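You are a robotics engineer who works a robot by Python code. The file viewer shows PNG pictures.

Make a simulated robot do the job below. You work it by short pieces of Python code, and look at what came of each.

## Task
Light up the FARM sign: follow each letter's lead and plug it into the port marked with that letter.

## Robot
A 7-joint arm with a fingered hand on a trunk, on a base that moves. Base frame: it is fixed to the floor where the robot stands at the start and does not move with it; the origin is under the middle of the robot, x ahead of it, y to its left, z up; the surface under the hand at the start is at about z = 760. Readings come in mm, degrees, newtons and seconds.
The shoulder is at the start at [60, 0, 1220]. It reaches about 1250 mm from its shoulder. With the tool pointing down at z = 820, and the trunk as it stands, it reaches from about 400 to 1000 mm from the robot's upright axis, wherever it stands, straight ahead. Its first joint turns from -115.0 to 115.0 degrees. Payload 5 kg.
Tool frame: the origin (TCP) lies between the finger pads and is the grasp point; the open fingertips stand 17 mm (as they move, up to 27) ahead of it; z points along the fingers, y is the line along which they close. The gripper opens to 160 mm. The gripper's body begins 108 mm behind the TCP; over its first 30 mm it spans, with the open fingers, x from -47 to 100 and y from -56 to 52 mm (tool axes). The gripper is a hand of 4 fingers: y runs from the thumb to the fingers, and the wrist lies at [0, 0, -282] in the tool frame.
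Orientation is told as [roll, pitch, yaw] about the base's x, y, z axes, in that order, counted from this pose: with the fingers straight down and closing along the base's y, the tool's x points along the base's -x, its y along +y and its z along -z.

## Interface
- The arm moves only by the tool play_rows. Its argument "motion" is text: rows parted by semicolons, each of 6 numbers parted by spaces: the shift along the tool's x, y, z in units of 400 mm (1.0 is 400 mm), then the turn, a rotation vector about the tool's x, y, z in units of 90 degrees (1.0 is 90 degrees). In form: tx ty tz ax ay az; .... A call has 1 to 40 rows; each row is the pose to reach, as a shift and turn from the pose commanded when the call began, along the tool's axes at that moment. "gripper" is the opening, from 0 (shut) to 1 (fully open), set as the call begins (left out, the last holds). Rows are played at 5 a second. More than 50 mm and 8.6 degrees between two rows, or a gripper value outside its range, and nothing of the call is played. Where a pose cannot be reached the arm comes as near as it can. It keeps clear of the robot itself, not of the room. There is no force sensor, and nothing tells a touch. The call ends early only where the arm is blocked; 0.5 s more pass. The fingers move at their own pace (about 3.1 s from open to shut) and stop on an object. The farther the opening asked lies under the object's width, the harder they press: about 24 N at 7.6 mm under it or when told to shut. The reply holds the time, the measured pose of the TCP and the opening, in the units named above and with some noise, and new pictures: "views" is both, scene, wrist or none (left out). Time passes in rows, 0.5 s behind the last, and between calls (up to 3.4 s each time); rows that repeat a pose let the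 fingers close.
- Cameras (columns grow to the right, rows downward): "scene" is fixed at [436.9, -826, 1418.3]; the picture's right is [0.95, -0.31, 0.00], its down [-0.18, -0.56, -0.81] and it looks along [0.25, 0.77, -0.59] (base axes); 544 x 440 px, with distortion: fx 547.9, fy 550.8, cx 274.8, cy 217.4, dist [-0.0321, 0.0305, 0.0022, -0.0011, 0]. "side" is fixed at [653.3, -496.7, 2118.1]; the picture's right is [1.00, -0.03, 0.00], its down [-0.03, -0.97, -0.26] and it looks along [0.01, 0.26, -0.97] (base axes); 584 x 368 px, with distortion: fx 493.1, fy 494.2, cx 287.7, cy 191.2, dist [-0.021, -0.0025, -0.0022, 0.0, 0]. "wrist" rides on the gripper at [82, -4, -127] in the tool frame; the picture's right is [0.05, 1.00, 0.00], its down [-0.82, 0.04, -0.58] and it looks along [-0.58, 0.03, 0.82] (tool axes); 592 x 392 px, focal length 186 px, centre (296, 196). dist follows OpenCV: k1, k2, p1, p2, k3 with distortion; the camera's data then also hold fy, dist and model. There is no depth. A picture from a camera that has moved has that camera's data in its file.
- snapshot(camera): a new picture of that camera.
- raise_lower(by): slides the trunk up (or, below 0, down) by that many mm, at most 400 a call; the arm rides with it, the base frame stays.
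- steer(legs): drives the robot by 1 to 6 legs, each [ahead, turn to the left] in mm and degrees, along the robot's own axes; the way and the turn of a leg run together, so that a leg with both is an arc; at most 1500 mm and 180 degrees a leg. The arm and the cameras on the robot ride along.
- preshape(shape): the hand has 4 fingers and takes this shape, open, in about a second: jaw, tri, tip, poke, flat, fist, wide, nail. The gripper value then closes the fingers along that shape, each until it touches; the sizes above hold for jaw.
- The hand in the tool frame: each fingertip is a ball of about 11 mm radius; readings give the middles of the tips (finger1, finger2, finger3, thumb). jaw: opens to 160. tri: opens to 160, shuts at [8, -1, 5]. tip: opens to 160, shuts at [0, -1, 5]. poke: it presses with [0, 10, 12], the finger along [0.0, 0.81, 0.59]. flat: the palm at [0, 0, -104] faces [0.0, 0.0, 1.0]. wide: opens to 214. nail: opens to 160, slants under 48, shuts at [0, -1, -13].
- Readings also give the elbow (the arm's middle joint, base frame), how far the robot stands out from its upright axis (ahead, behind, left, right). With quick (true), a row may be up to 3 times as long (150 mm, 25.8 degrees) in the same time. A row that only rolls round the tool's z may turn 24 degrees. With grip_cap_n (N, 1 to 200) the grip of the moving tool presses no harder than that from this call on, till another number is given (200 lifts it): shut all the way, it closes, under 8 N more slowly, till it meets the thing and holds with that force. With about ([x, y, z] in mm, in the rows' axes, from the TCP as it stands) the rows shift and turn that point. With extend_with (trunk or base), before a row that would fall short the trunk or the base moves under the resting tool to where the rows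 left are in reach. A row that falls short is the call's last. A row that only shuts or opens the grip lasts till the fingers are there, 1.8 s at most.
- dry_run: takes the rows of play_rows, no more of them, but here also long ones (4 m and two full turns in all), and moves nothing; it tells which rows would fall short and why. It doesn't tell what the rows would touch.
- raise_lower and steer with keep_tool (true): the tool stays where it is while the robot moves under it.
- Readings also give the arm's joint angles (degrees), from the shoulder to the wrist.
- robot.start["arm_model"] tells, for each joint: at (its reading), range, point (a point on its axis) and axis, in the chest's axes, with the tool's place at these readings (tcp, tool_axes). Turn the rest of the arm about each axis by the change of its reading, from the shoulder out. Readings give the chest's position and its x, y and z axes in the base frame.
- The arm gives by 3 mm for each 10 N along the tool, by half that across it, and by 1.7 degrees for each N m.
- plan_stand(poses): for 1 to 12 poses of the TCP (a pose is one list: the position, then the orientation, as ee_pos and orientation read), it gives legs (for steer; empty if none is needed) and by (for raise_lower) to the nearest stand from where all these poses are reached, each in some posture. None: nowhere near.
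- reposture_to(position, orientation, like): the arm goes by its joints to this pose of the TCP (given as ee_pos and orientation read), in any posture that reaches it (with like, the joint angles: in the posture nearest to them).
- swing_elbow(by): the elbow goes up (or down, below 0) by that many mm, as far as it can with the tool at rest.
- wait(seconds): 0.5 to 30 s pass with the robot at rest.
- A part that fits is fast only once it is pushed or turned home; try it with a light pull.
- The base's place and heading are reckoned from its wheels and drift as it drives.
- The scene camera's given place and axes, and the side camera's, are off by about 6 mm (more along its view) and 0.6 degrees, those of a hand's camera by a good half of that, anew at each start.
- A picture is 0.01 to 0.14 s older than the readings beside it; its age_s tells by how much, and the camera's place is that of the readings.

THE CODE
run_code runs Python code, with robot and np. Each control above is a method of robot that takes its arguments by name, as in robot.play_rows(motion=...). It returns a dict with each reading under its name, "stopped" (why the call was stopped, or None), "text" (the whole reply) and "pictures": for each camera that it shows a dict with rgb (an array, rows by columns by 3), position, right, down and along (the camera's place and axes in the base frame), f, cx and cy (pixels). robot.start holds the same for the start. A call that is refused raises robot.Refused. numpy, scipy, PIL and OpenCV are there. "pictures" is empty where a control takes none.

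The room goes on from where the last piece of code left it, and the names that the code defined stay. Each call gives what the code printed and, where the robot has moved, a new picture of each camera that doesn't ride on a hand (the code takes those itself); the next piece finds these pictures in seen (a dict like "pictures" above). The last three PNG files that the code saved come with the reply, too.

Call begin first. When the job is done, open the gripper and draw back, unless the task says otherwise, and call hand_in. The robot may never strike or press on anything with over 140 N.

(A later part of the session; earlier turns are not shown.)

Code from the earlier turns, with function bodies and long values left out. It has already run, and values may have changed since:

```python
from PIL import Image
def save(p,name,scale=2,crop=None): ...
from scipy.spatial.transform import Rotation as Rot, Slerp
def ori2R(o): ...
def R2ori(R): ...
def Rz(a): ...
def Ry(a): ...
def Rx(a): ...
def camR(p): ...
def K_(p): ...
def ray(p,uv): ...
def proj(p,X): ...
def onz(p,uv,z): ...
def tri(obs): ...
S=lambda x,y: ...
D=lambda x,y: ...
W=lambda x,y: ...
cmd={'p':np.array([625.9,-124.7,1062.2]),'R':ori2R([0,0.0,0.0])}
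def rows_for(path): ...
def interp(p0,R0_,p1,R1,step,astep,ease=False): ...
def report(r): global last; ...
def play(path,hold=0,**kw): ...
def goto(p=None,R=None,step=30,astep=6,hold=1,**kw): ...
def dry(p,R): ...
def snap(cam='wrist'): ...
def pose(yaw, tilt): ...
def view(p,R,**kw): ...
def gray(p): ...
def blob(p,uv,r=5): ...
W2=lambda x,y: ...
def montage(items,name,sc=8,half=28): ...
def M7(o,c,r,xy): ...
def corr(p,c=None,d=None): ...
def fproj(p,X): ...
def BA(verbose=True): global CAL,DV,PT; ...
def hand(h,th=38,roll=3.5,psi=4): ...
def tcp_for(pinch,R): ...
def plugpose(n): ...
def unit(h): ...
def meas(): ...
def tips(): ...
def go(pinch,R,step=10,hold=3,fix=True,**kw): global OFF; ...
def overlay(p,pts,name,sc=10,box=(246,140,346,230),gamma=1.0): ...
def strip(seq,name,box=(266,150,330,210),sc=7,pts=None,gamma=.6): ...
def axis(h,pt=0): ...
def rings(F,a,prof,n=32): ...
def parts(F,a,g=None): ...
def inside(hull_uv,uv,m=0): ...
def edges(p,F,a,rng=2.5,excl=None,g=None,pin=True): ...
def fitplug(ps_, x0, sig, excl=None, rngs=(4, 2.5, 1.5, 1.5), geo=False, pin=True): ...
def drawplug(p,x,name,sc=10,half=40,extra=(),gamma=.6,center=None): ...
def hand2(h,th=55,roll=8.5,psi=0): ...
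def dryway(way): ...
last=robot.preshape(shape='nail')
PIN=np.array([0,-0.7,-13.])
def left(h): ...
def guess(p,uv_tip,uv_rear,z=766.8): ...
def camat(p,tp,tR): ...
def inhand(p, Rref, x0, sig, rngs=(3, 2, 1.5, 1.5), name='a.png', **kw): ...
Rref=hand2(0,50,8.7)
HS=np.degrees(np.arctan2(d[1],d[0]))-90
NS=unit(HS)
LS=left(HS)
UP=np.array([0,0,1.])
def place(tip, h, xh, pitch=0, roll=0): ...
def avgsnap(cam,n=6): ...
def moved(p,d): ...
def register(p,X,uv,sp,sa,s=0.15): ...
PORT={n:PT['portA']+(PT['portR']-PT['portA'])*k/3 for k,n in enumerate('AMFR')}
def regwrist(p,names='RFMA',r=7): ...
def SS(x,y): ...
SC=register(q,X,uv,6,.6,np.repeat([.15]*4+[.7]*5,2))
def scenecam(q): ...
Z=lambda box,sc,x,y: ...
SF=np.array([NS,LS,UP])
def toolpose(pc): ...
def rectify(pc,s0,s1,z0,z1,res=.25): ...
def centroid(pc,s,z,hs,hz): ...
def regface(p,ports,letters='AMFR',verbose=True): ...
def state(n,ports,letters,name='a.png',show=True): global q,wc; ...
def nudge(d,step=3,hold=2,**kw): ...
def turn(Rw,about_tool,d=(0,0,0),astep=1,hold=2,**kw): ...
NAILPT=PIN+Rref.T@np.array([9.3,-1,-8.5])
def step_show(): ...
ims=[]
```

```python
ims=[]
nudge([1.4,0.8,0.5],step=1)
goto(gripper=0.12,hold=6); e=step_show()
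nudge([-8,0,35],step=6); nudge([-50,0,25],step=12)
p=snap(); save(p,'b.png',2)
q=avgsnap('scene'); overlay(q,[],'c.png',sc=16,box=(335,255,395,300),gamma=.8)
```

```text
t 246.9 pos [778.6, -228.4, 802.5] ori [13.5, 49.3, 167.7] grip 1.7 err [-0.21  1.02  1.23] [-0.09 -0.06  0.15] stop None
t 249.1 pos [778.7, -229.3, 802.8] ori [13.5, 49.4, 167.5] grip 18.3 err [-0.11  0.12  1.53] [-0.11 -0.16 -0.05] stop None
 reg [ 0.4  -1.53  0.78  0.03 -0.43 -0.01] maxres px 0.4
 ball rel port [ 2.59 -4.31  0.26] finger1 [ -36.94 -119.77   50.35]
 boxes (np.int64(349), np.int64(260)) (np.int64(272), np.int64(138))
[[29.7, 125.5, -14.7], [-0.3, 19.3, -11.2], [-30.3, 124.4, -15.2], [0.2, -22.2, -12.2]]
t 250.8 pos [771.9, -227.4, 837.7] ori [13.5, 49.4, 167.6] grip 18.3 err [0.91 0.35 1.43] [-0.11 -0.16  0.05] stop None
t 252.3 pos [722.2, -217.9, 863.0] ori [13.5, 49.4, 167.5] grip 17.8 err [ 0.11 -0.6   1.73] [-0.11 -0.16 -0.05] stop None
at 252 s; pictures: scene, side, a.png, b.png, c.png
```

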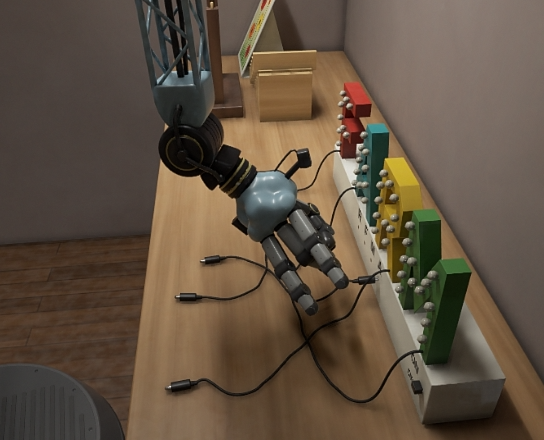

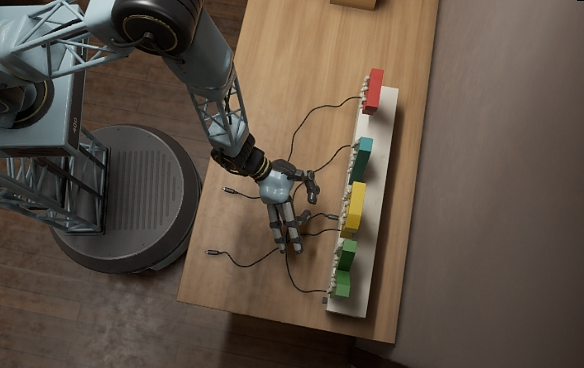

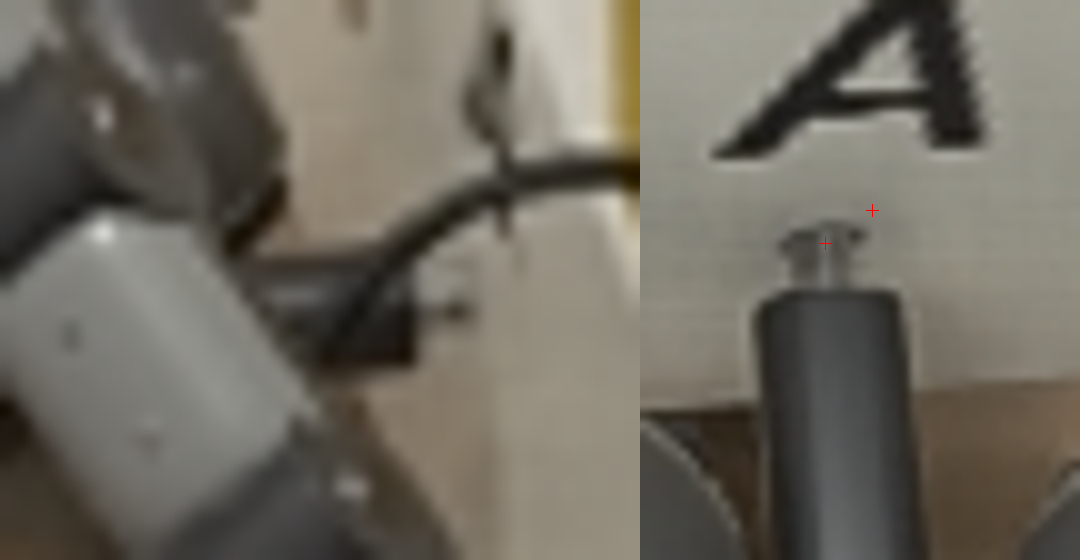

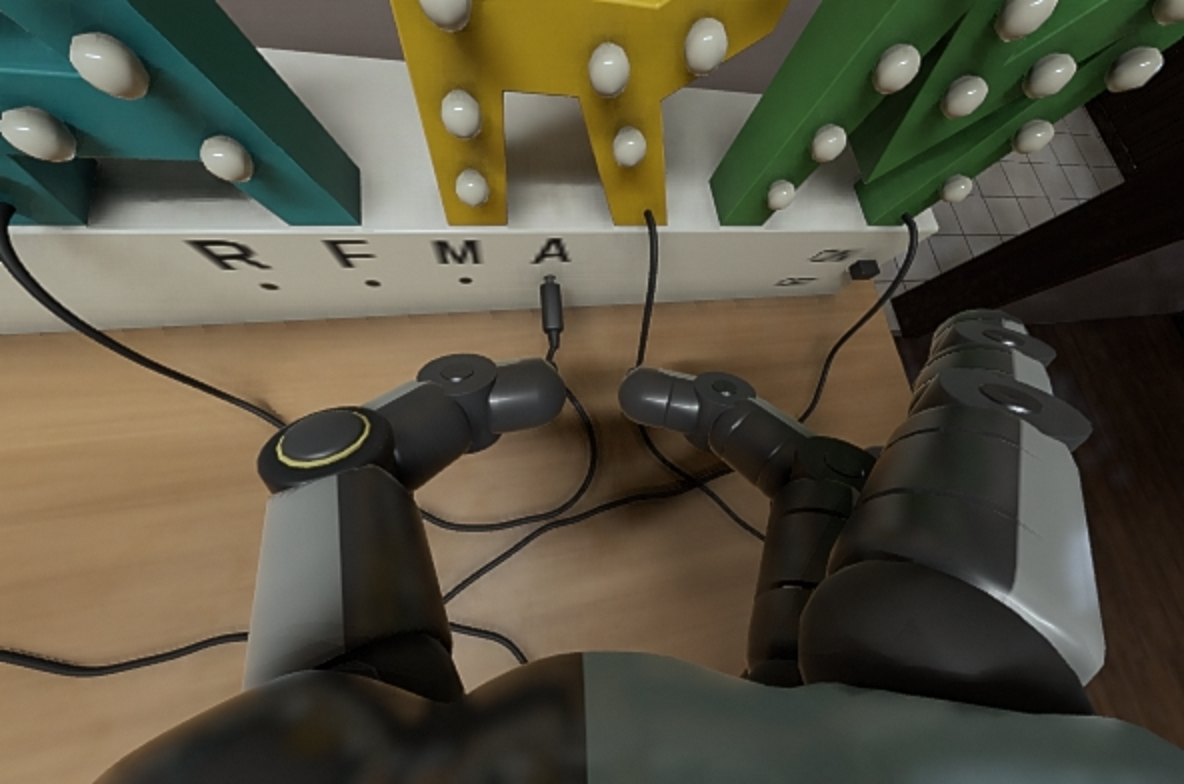

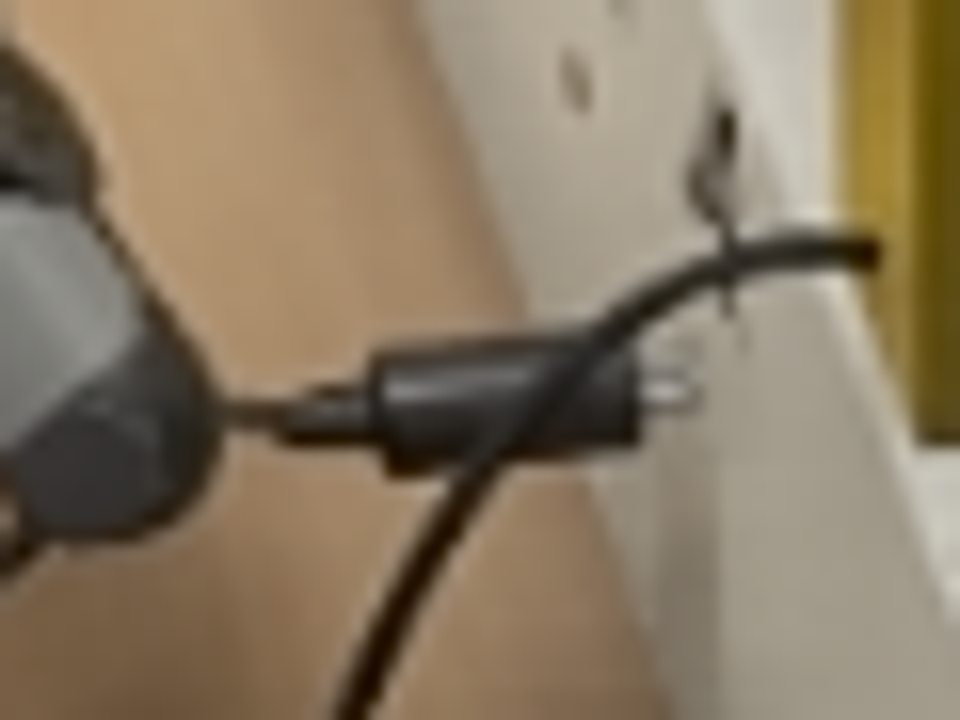

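```python
wc=regface(avgsnap('wrist',2),'MFR','AMFR')
Rr,res=tri([(wc,fproj(wc,PORT['A']-32.5*NS)[0]),(SC,Z((335,255),16,380,415))]); print('rear',SF@(Rr-PORT['A']),res)
xp=fitplug([wc],[*(PORT['A']-5.6*NS),HS,0],[3,3,.1,4,.1],pin=False,rngs=(3,2,1.5)); print(SF@(xp[:3]-PORT['A']),xp[3]-HS)
nudge([-15,0,0],step=8,hold=0)
last=robot.preshape(shape='tip'); goto(gripper=0.115,hold=14)
PINT=np.array([0,-0.9,4.9]); PINN=np.array([0,-0.7,-13.]); PIN=PINT
RP=hand2(HS-2,58,6)
OFF=np.array([0,0.3,1.2])
go(PORT['A']-48*NS+40*UP,RP,step=10,hold=1,fix=False)
go(PORT['A']-43*NS+14*UP,RP,step=6,fix=False)
def pstate(n,ports,letters,name='a.png',show=True):
    global wc,q
    p=avgsnap('wrist',2); wc=regface(p,ports,letters); tp,tR=toolpose(wc)
    c=tp+tR@PINT; e=SF@(c-PORT[n]); print(' pinch rel port',e,'finger1',SF@(tp+tR@np.array(last['fingertips'][0])-PORT[n]))
    if show:
        q=avgsnap('scene',3); u=proj(SC,PORT[n])[0].astype(int); w=fproj(wc,PORT[n])[0].astype(int)
        overlay(q,[],name,sc=10,box=(u[0]-42,u[1]-28,u[0]+14,u[1]+28),gamma=.8); i1=np.array(Image.open(name))
        overlay(wc,fproj(wc,[PORT[n],PORT[n]-27*NS,c]),name,sc=7,box=(w[0]-36,w[1]-10,w[0]+36,w[1]+70),gamma=.7); i2=np.array(Image.open(name))
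        Image.fromarray(np.hstack([i1,i2])).save(name)
    return e
e=pstate('A','MF','AMF')
```

```text
reg [ 0.47 -0.36 -0.42  0.09 -0.19 -0.  ] maxres px 0.75
rear [-32.98  -0.1   -0.55] [array([0.1, 0.6]), array([ 0.4, -0.2])]
fit [ 797.07 -231.05  801.77  -15.     -0.  ] n [47] rms px 0.26292118970748407
[-5.65  0.61  0.02] -2.9436082089252267
t 253.2 pos [706.4, -214.3, 863.1] ori [13.5, 49.4, 167.6] grip 17.8 err [-1.03 -0.13  1.83] [-0.11 -0.16  0.05] stop None
t 259.8 pos [706.4, -214.2, 863.2] ori [13.5, 49.4, 167.6] grip 18.4 err [-1.03 -0.03  1.93] [-0.11 -0.16  0.05] stop None
t 261.3 pos [751.3, -221.2, 844.4] ori [11.2, 57.4, 175.6] grip 18.4 err [-0.05  1.49  1.17] [0.02 0.1  0.18] stop None
  pinch err [-0.05  1.19 -0.03] OFF [0.  0.3 1.2]
t 263.0 pos [756.2, -222.1, 818.7] ori [11.2, 57.4, 175.6] grip 18.4 err [-0.04  1.64  1.47] [0.02 0.1  0.18] stop None
  pinch err [-0.04  1.34  0.27] OFF [0.  0.3 1.2]
 reg [ 0.4  -0.2  -0.15  0.01 -0.06 -0.01] maxres px 0.18
 pinch rel port [-41.12   0.06  13.76] finger1 [ -45.94 -121.95   62.08]
at 263 s; pictures: scene, side, a.png
```

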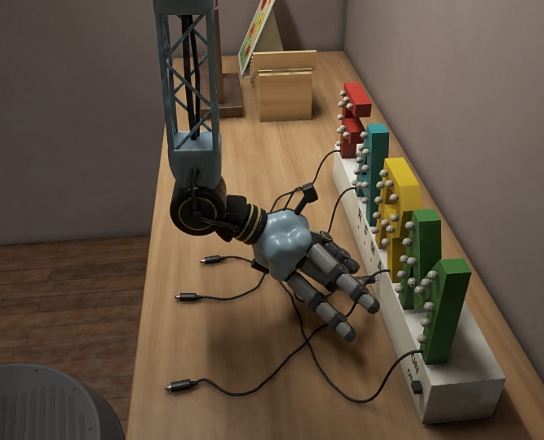

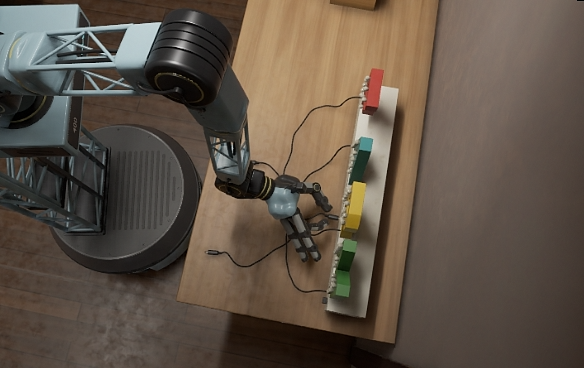

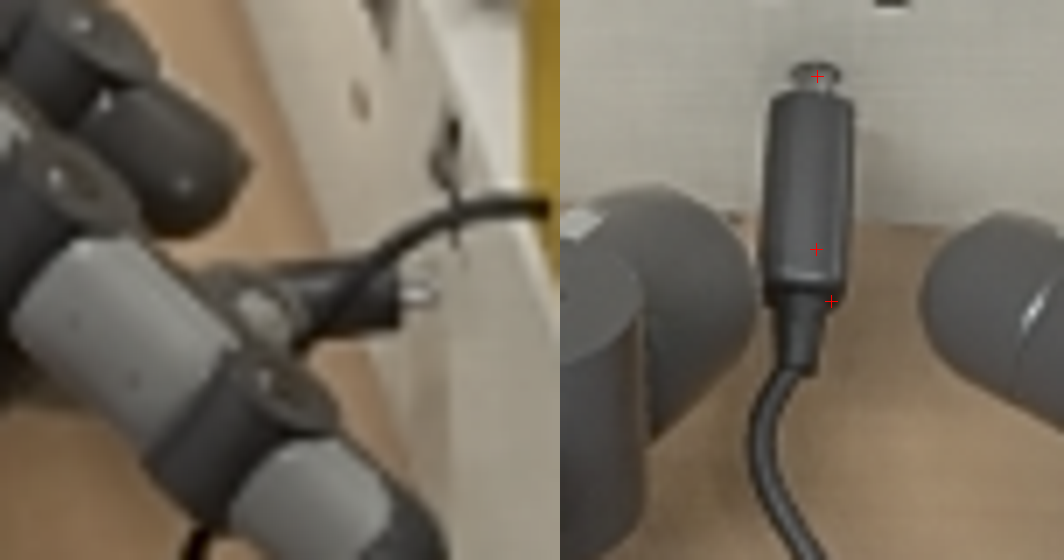

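```python
PINT=np.array([0,-0.4,4.9]); ims=[]
def pshow(n,ports,letters):
    e=pstate(n,ports,letters); ims.append(np.array(Image.open('a.png'))); return e
nudge(np.array([-40.5,1.5+.5,0.2])-e,step=4); e=pshow('A','MF','AMF')
goto(gripper=0,hold=5); print(last['fingertips']); e=pshow('A','MF','AMF')
nudge([4,-0.8,0],step=1.3); e=pshow('A','MF','AMF')
Image.fromarray(np.vstack(ims)).save('a.png')
```

```text
t 264.3 pos [757.6, -221.2, 805.6] ori [11.2, 57.4, 175.6] grip 18.4 err [0.35 0.77 1.93] [0.02 0.1  0.18] stop None
 reg [ 2.21 -0.77 -0.38 -0.02 -0.07  0.02] maxres px 0.16
 pinch rel port [-40.59   2.22   0.84] finger1 [ -45.72 -119.18   49.35]
t 266.6 pos [757.2, -221.5, 805.5] ori [11.2, 57.4, 175.5] grip 0.0 err [-0.05  0.47  1.83] [0.02 0.1  0.08] stop None
[[30.8, 99.3, 2.2], [-0.4, 10.0, 6.8], [-29.9, 101.4, 2.1], [-1.0, -13.7, 3.8]]
 reg [ 2.22 -0.74 -0.17 -0.08 -0.03  0.03] maxres px 0.13
 pinch rel port [-41.03   1.72   0.94] finger1 [-30.48 -94.96  38.87]
t 268.3 pos [756.4, -222.3, 804.5] ori [11.2, 57.3, 175.3] grip 0.0 err [-4.59  1.29  0.83] [ 0.03  0.2  -0.12] stop None
 reg [ 0.35 -0.92  0.35  0.01 -0.04 -0.01] maxres px 0.11
 pinch rel port [-40.34  -0.07   0.71] finger1 [-29.37 -95.11  37.53]
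at 269 s; pictures: scene, side, a.png
```

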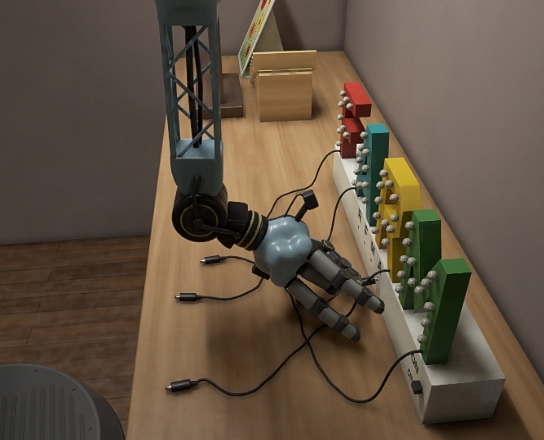

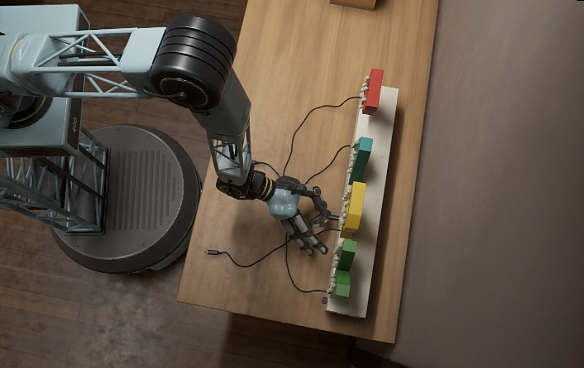

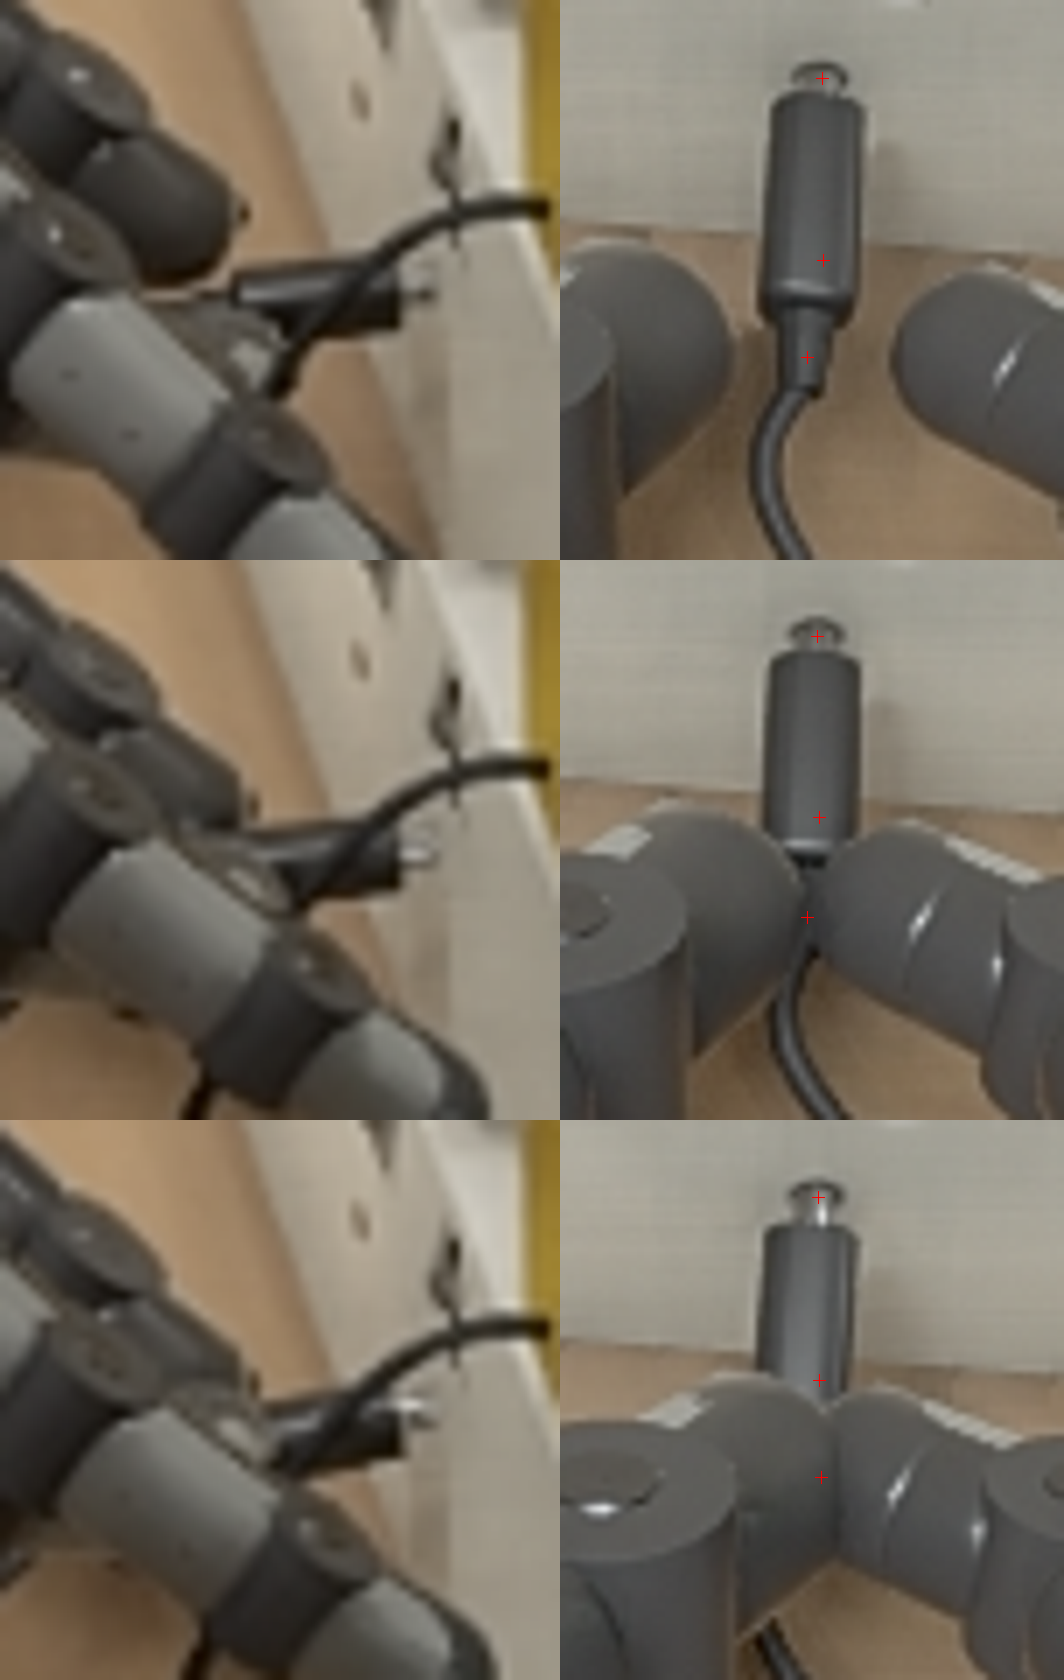

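```python
ims=[]
nudge([-5,0,0],step=2.5); e=pshow('A','MF','AMF')
goto(gripper=0.125,hold=5); e=pshow('A','MF','AMF')
Image.fromarray(np.vstack(ims)).save('a.png')
```

```text
t 269.9 pos [755.7, -222.7, 805.1] ori [11.3, 57.6, 175.3] grip 0.0 err [-0.4  -0.16  1.43] [-0.05 -0.09 -0.2 ] stop None
 reg [ 0.3  -0.33 -0.89  0.11 -0.03 -0.09] maxres px 0.06
 pinch rel port [-41.58   0.88   1.09] finger1 [-30.06 -91.63  37.13]
t 271.9 pos [755.6, -223.1, 805.8] ori [11.2, 57.5, 175.5] grip 20.6 err [-0.5  -0.56  2.13] [0.01 0.   0.08] stop None
 reg [ 0.27 -0.32 -0.95  0.09 -0.06 -0.07] maxres px 0.12
 pinch rel port [-42.2    0.87   0.7 ] finger1 [ -47.46 -119.53   49.72]
at 272 s; pictures: scene, side, a.png
```

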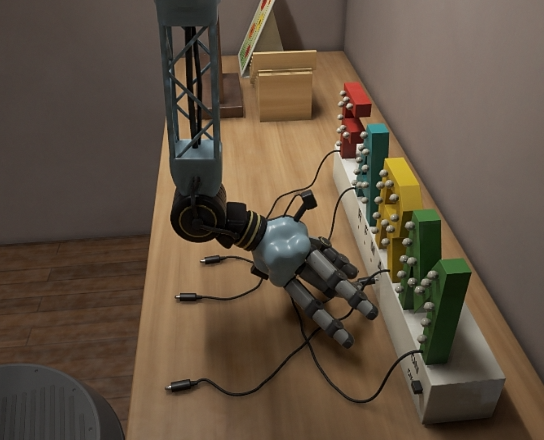

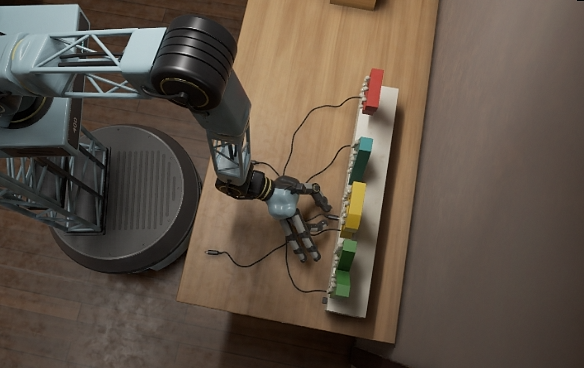

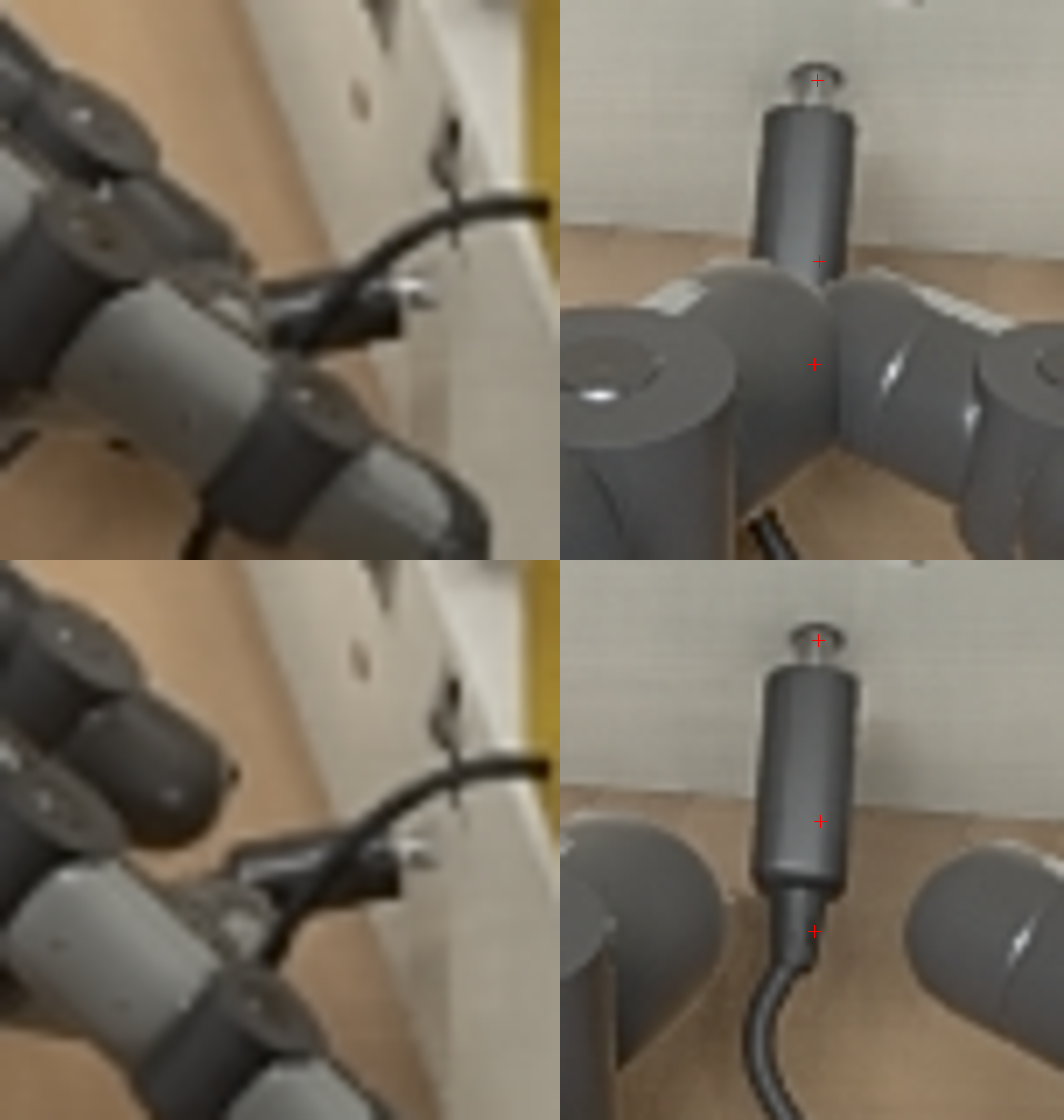

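```python
_fp=fproj
def fproj(p,X):
    return proj(p,X) if 'dist' in p else _fp(p,X)
nudge([-25,0,45],step=8,hold=3)
def portplug(n,ports,letters,x0=None,name='a.png'):
    global wc,q
    wc=regface(avgsnap('wrist',3),ports,letters); q=scenecam(avgsnap('scene',5))
    x0=[*(PORT[n]-6*NS-0.7*UP),HS,3] if x0 is None else x0
    x=fitplug([wc,q],x0,[2,2,2,6,8],pin=False,rngs=(2.5,2,1.5,1.5))
    a=axis(*x[3:5]); print(' front',SF@(x[:3]-PORT[n]),'rear',SF@(x[:3]-26.8*a-PORT[n]),'ball',SF@(x[:3]+6.8*a-PORT[n]),'yaw',x[3]-HS,'pitch',x[4])
    i1=drawplug(wc,x,name,sc=8,half=36); i2=drawplug(q,x,name,sc=12,half=24); Image.fromarray(np.hstack([i1,i2])).save(name)
    return x
xp=portplug('A','MFR','AMFR',[*(PORT['A']-6*NS-1.2*UP+.5*LS),HS-3,8])
```

```text
t 274.0 pos [731.1, -216.3, 849.8] ori [11.2, 57.5, 175.5] grip 20.6 err [-0.56  1.02  1.13] [0.01 0.   0.08] stop None
 reg [ 0.31  0.38 -0.5   0.23 -0.09  0.03] maxres px 0.23
fit [ 796.88 -231.12  800.13  -14.75    6.24] n [48, 28] rms px 0.433093437023024
 front [-5.83  0.5  -1.62] rear [-32.44   1.75  -4.53] ball [ 0.92  0.18 -0.88] yaw -2.6856986471570217 pitch 6.237728114429164
at 274 s; pictures: scene, side, a.png
```

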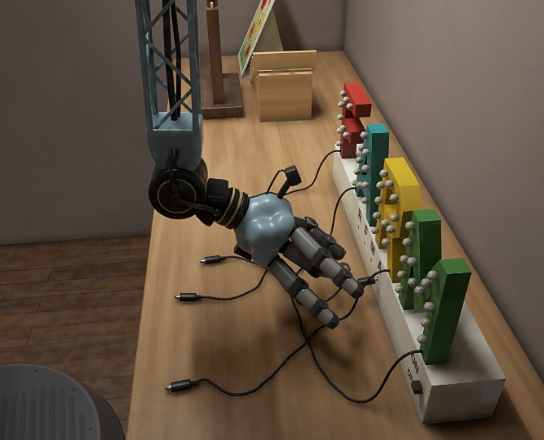

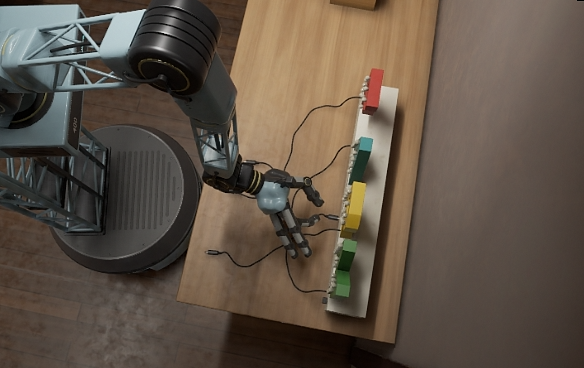

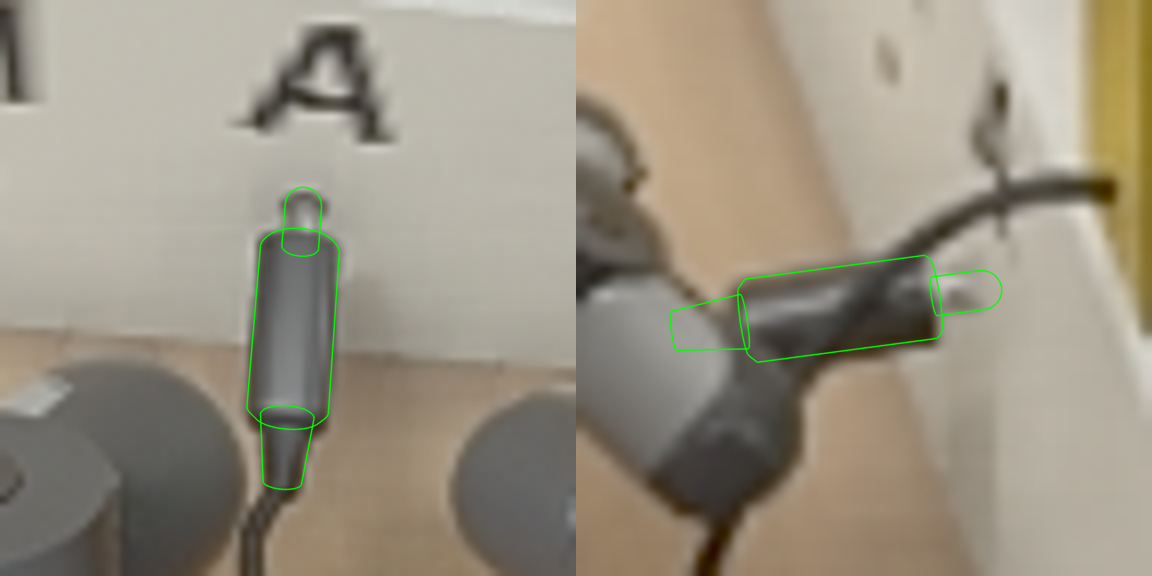

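```python
PIN=PINT; RP=hand2(HS-3,70,6); ims=[]
tgt=np.array([-26.8,1.5,-4.5])
go(PORT['A']-50*NS+40*UP,RP,step=8,hold=0,fix=False)
go(PORT['A']-32*NS+1.5*LS+12*UP,RP,step=6,fix=False); print(last['joint angles'])
e=pstate('A','MF','AMF',show=False)
nudge(tgt-e,step=4); e=pshow('A','MF','AMF')
if np.abs(tgt-e).max()>.6: nudge(tgt-e,step=4); e=pshow('A','MF','AMF')
Image.fromarray(np.vstack(ims)).save('a.png')
```

```text
t 275.1 pos [749.3, -221.0, 842.7] ori [17.6, 69.1, -178.6] grip 20.6 err [0.23 0.7  0.44] [-0.19  0.05 -0.05] stop None
  pinch err [ 0.23  0.4  -0.76] OFF [0.  0.3 1.2]
t 276.9 pos [766.2, -224.1, 816.5] ori [17.6, 69.1, -178.6] grip 20.6 err [-0.79 -0.11  2.24] [-0.19  0.05 -0.05] stop None
  pinch err [-0.79 -0.41  1.04] OFF [0.  0.3 1.2]
[12.4, 67.4, -5.3, 118.3, 1.2, -75.7, 88.8]
 reg [-0.55  0.78 -0.45  0.05  0.01  0.01] maxres px 0.09
 pinch rel port [-30.76   1.53  12.26] finger1 [ -45.9  -118.34   60.49]
t 278.5 pos [770.9, -224.5, 798.7] ori [17.6, 69.1, -178.6] grip 20.6 err [0.05 0.35 1.2 ] [-0.19  0.05 -0.05] stop None
 reg [ 1.38  0.52 -0.06  0.05 -0.03  0.06] maxres px 0.12
 pinch rel port [-26.47   2.01  -4.98] finger1 [ -41.74 -117.78   43.43]
at 278 s; pictures: scene, side, a.png
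```

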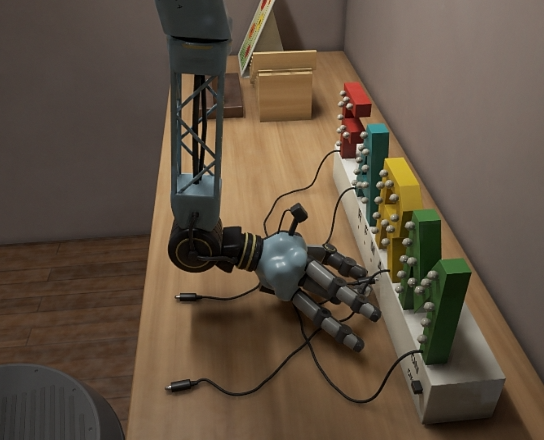

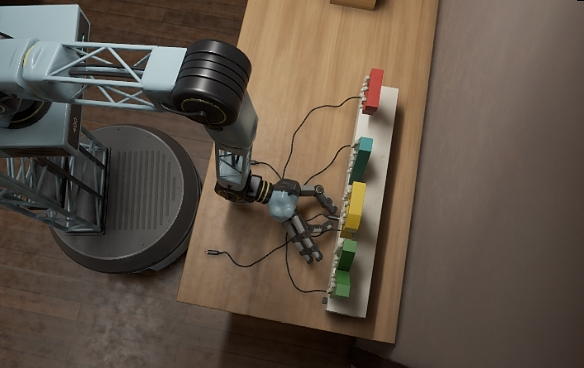

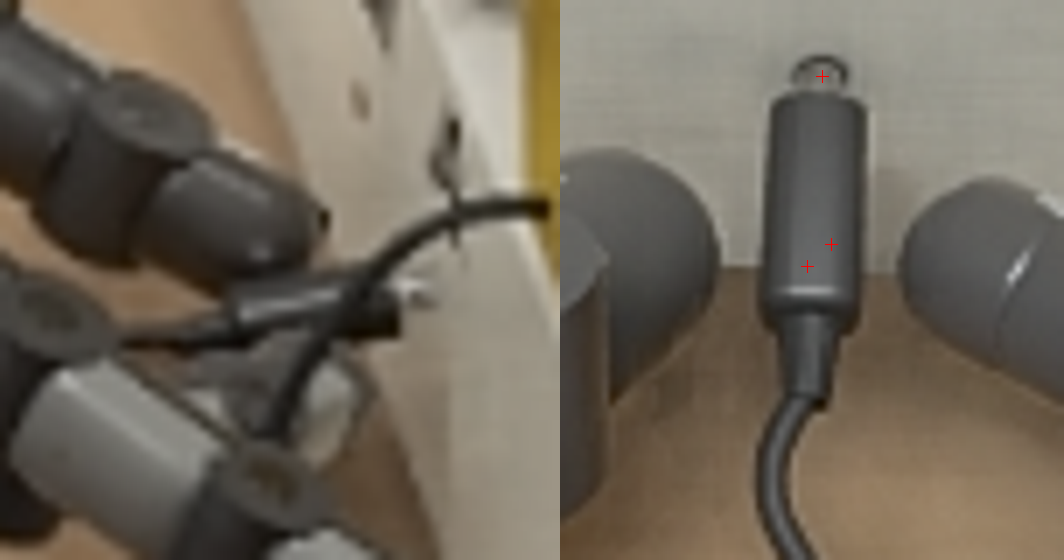

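```python
ims=[]
goto(gripper=0,hold=6); print(last['fingertips']); e=pshow('A','MF','AMF')
nudge([1,-1.5,4.0],step=1); e=pshow('A','MF','AMF')
Image.fromarray(np.vstack(ims)).save('a.png')
```

```text
t 280.8 pos [771.6, -224.2, 797.9] ori [17.6, 69.2, -178.6] grip 8.8 err [0.75 0.65 0.4 ] [-0.18 -0.05 -0.05] stop None
[[29.7, 103.4, 1.7], [-0.4, 13.7, 5.0], [-29.7, 99.0, 2.7], [-0.4, -15.1, 2.9]]
 reg [ 1.04  0.37 -0.77 -0.03  0.03  0.05] maxres px 0.21
 pinch rel port [-25.82   1.9   -4.83] finger1 [-24.36 -98.39  35.25]
t 282.3 pos [770.6, -225.5, 800.5] ori [17.6, 69.1, -178.6] grip 8.9 err [-0.92  1.03 -1.  ] [-0.19  0.05 -0.05] stop None
 reg [ 0.57 -0.27  0.2  -0.11 -0.01  0.03] maxres px 0.16
 pinch rel port [-26.11   0.66  -1.67] finger1 [-22.33 -92.36  37.42]
at 282 s; pictures: scene, side, a.png
```

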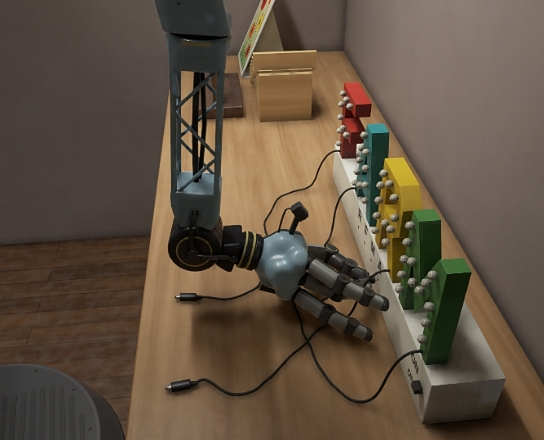

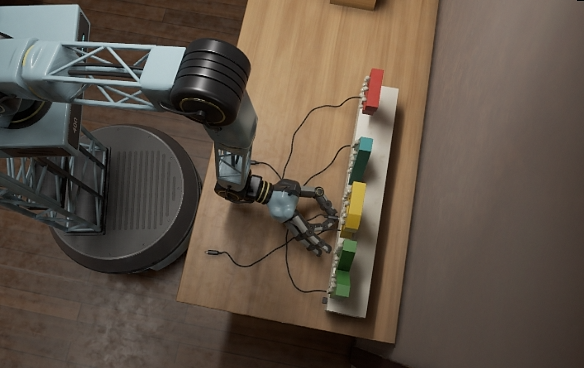

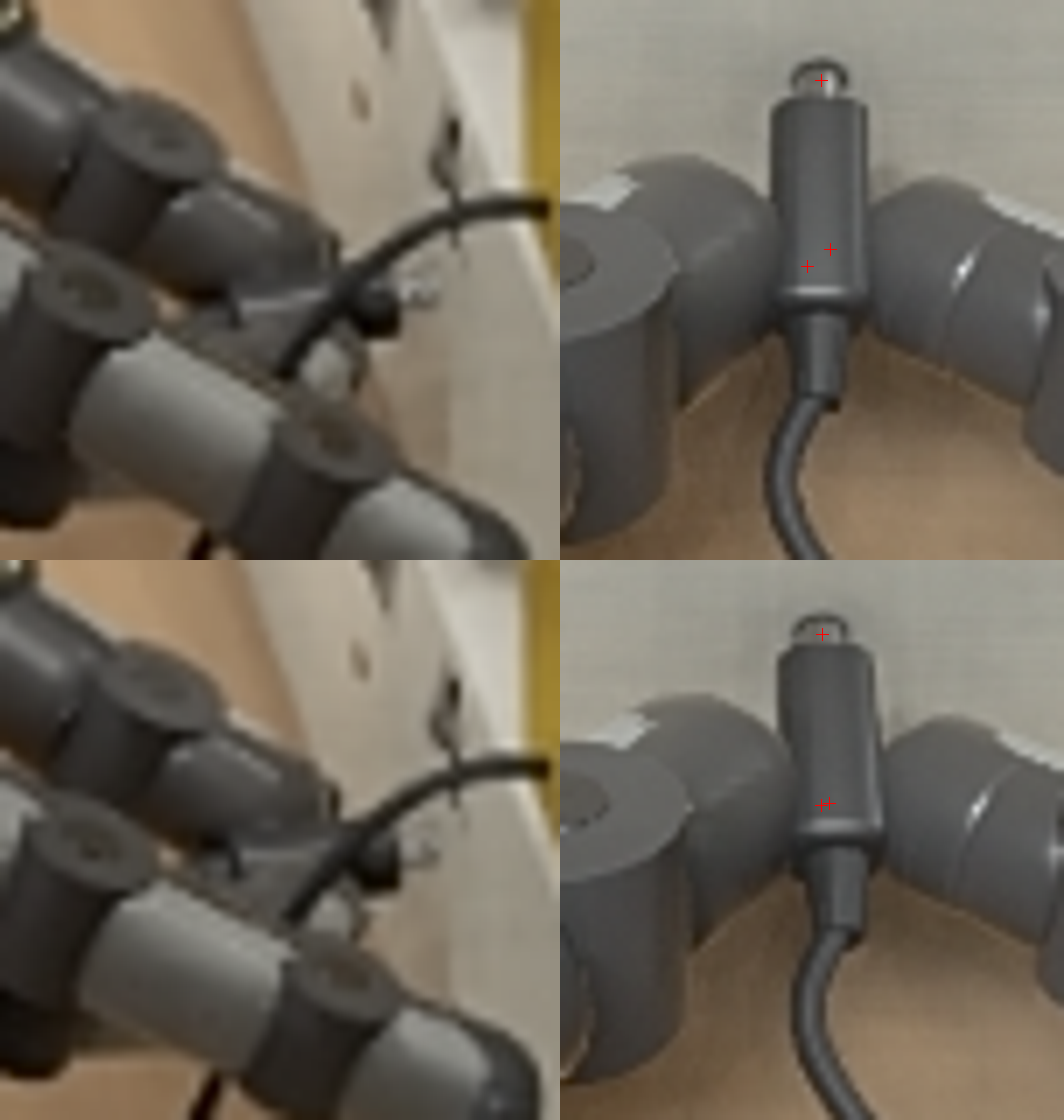

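```python
ims=[]
def Rlat(a): return Rot.from_rotvec(LS*np.radians(a)).as_matrix()   # >0: nose down
turn(Rlat(3),PINT,(1,0.7,-0.4)); e=pshow('A','MF','AMF')
nudge([3,0,0],step=1); e=pshow('A','MF','AMF')
nudge([2.5,0,0],step=1); e=pshow('A','MF','AMF')
Image.fromarray(np.vstack(ims)).save('a.png')
```

```text
t 283.6 pos [771.1, -225.6, 800.9] ori [15.2, 66.3, 179.3] grip 8.9 err [-1.63  0.47 -0.44] [ 0.08 -0.08  0.08] stop None
 reg [ 0.04 -0.42 -0.76 -0.02  0.05 -0.02] maxres px 0.12
 pinch rel port [-25.63   0.78  -1.49] finger1 [-19.56 -92.42  36.9 ]
t 284.7 pos [771.7, -226.3, 802.5] ori [15.2, 66.1, 179.3] grip 9.1 err [-3.97  0.4   1.16] [0.08 0.12 0.08] stop None
 reg [ 0.09 -0.16  0.27  0.02 -0.03  0.03] maxres px 0.17
 pinch rel port [-24.16   0.8   -1.53] finger1 [-18.25 -92.4   36.86]
t 285.8 pos [774.4, -225.7, 803.1] ori [15.1, 66.2, 179.3] grip 9.0 err [-3.71  1.52  1.76] [0.12 0.02 0.17] stop None
 reg [ 1.05  0.37 -0.63  0.05 -0.02 -0.01] maxres px 0.11
 pinch rel port [-23.05   0.7   -1.52] finger1 [-16.89 -92.57  36.68]
at 286 s; pictures: scene, side, a.png
```

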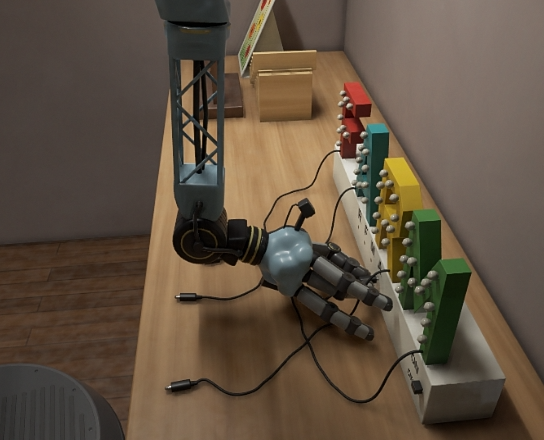

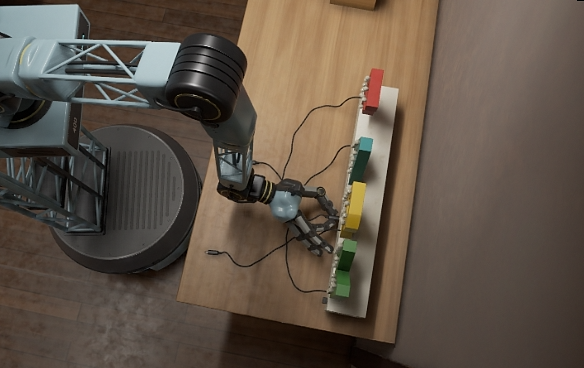

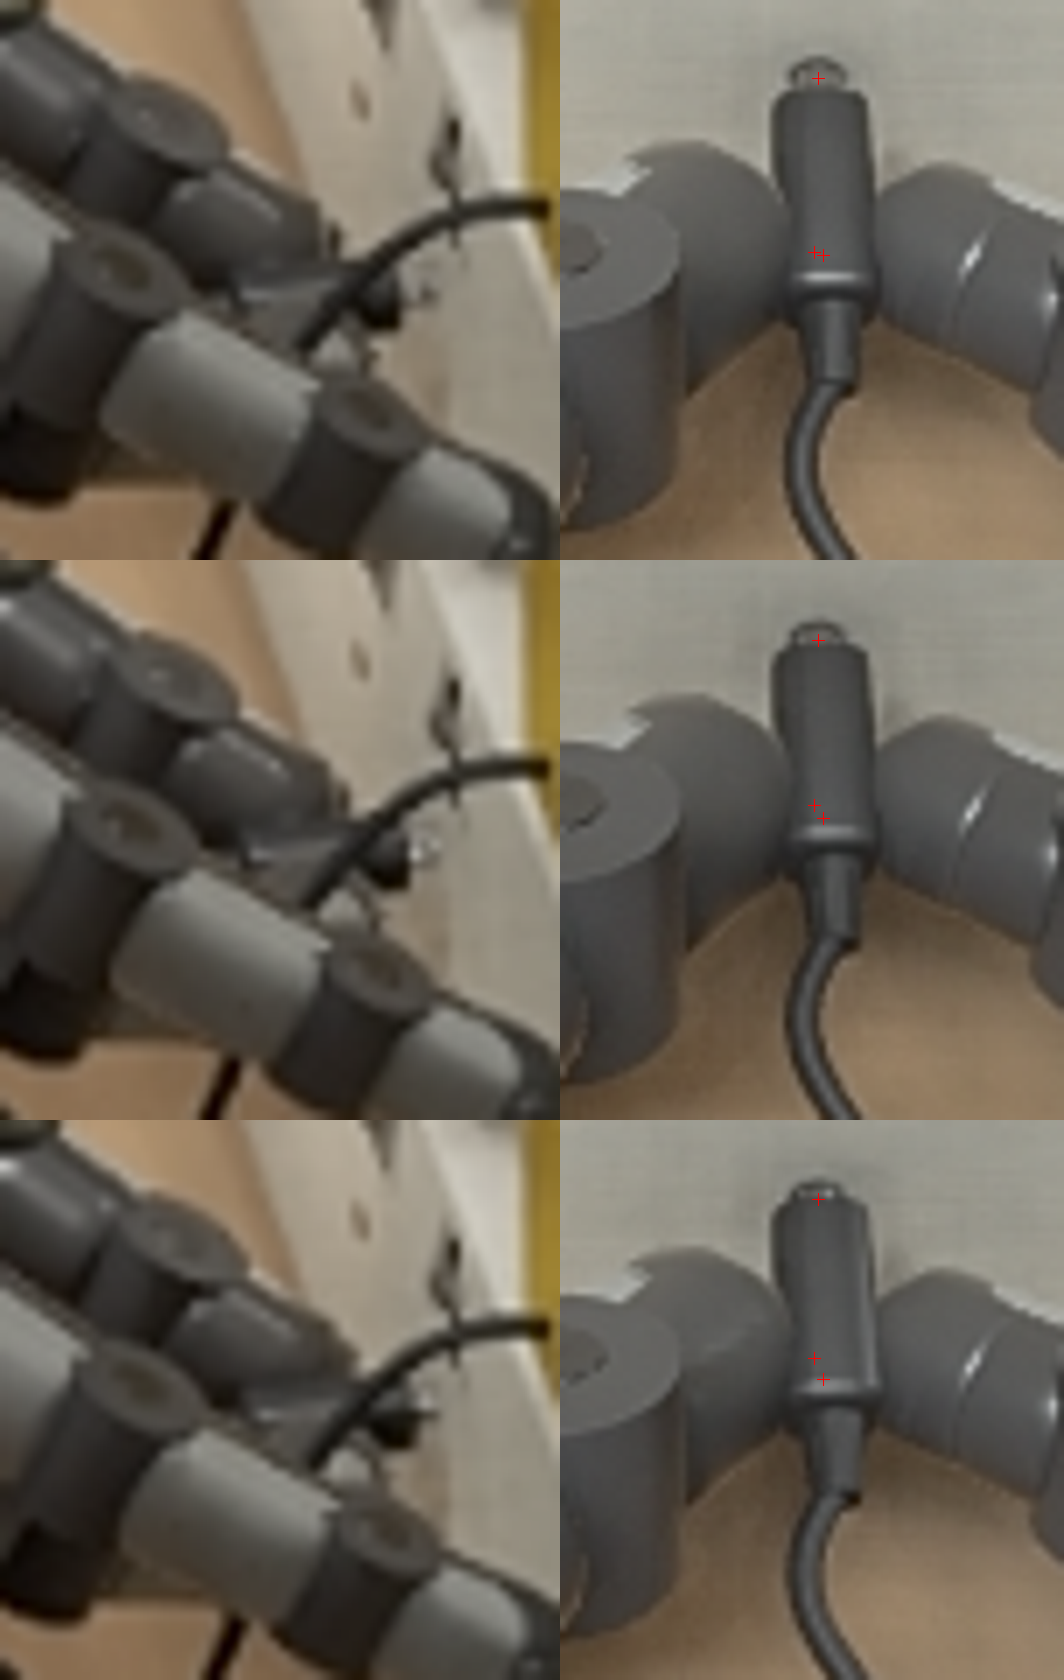

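```python
ims=[]
nudge([2.5,0,0],step=1); e=pshow('A','MF','AMF')
nudge([2,0,0],step=1); e=pshow('A','MF','AMF')
Image.fromarray(np.vstack(ims)).save('a.png')
```

```text
t 286.9 pos [776.6, -226.7, 802.7] ori [15.1, 66.1, 179.4] grip 9.0 err [-3.96  1.05  1.36] [0.13 0.12 0.27] stop None
 reg [ 1.1  -0.42  0.38 -0.08 -0.05  0.03] maxres px 0.14
 pinch rel port [-20.1    0.78  -1.4 ] finger1 [-14.09 -92.42  36.98]
t 288.2 pos [778.1, -227.0, 803.2] ori [15.2, 66.1, 179.2] grip 9.0 err [-4.41  1.16  1.86] [ 0.08  0.12 -0.02] stop None
 reg [ 0.3  -0.44 -0.2  -0.04 -0.03 -0.04] maxres px 0.1
 pinch rel port [-18.99   0.95  -1.33] finger1 [-13.01 -92.28  36.99]
at 288 s; pictures: scene, side, a.png
```

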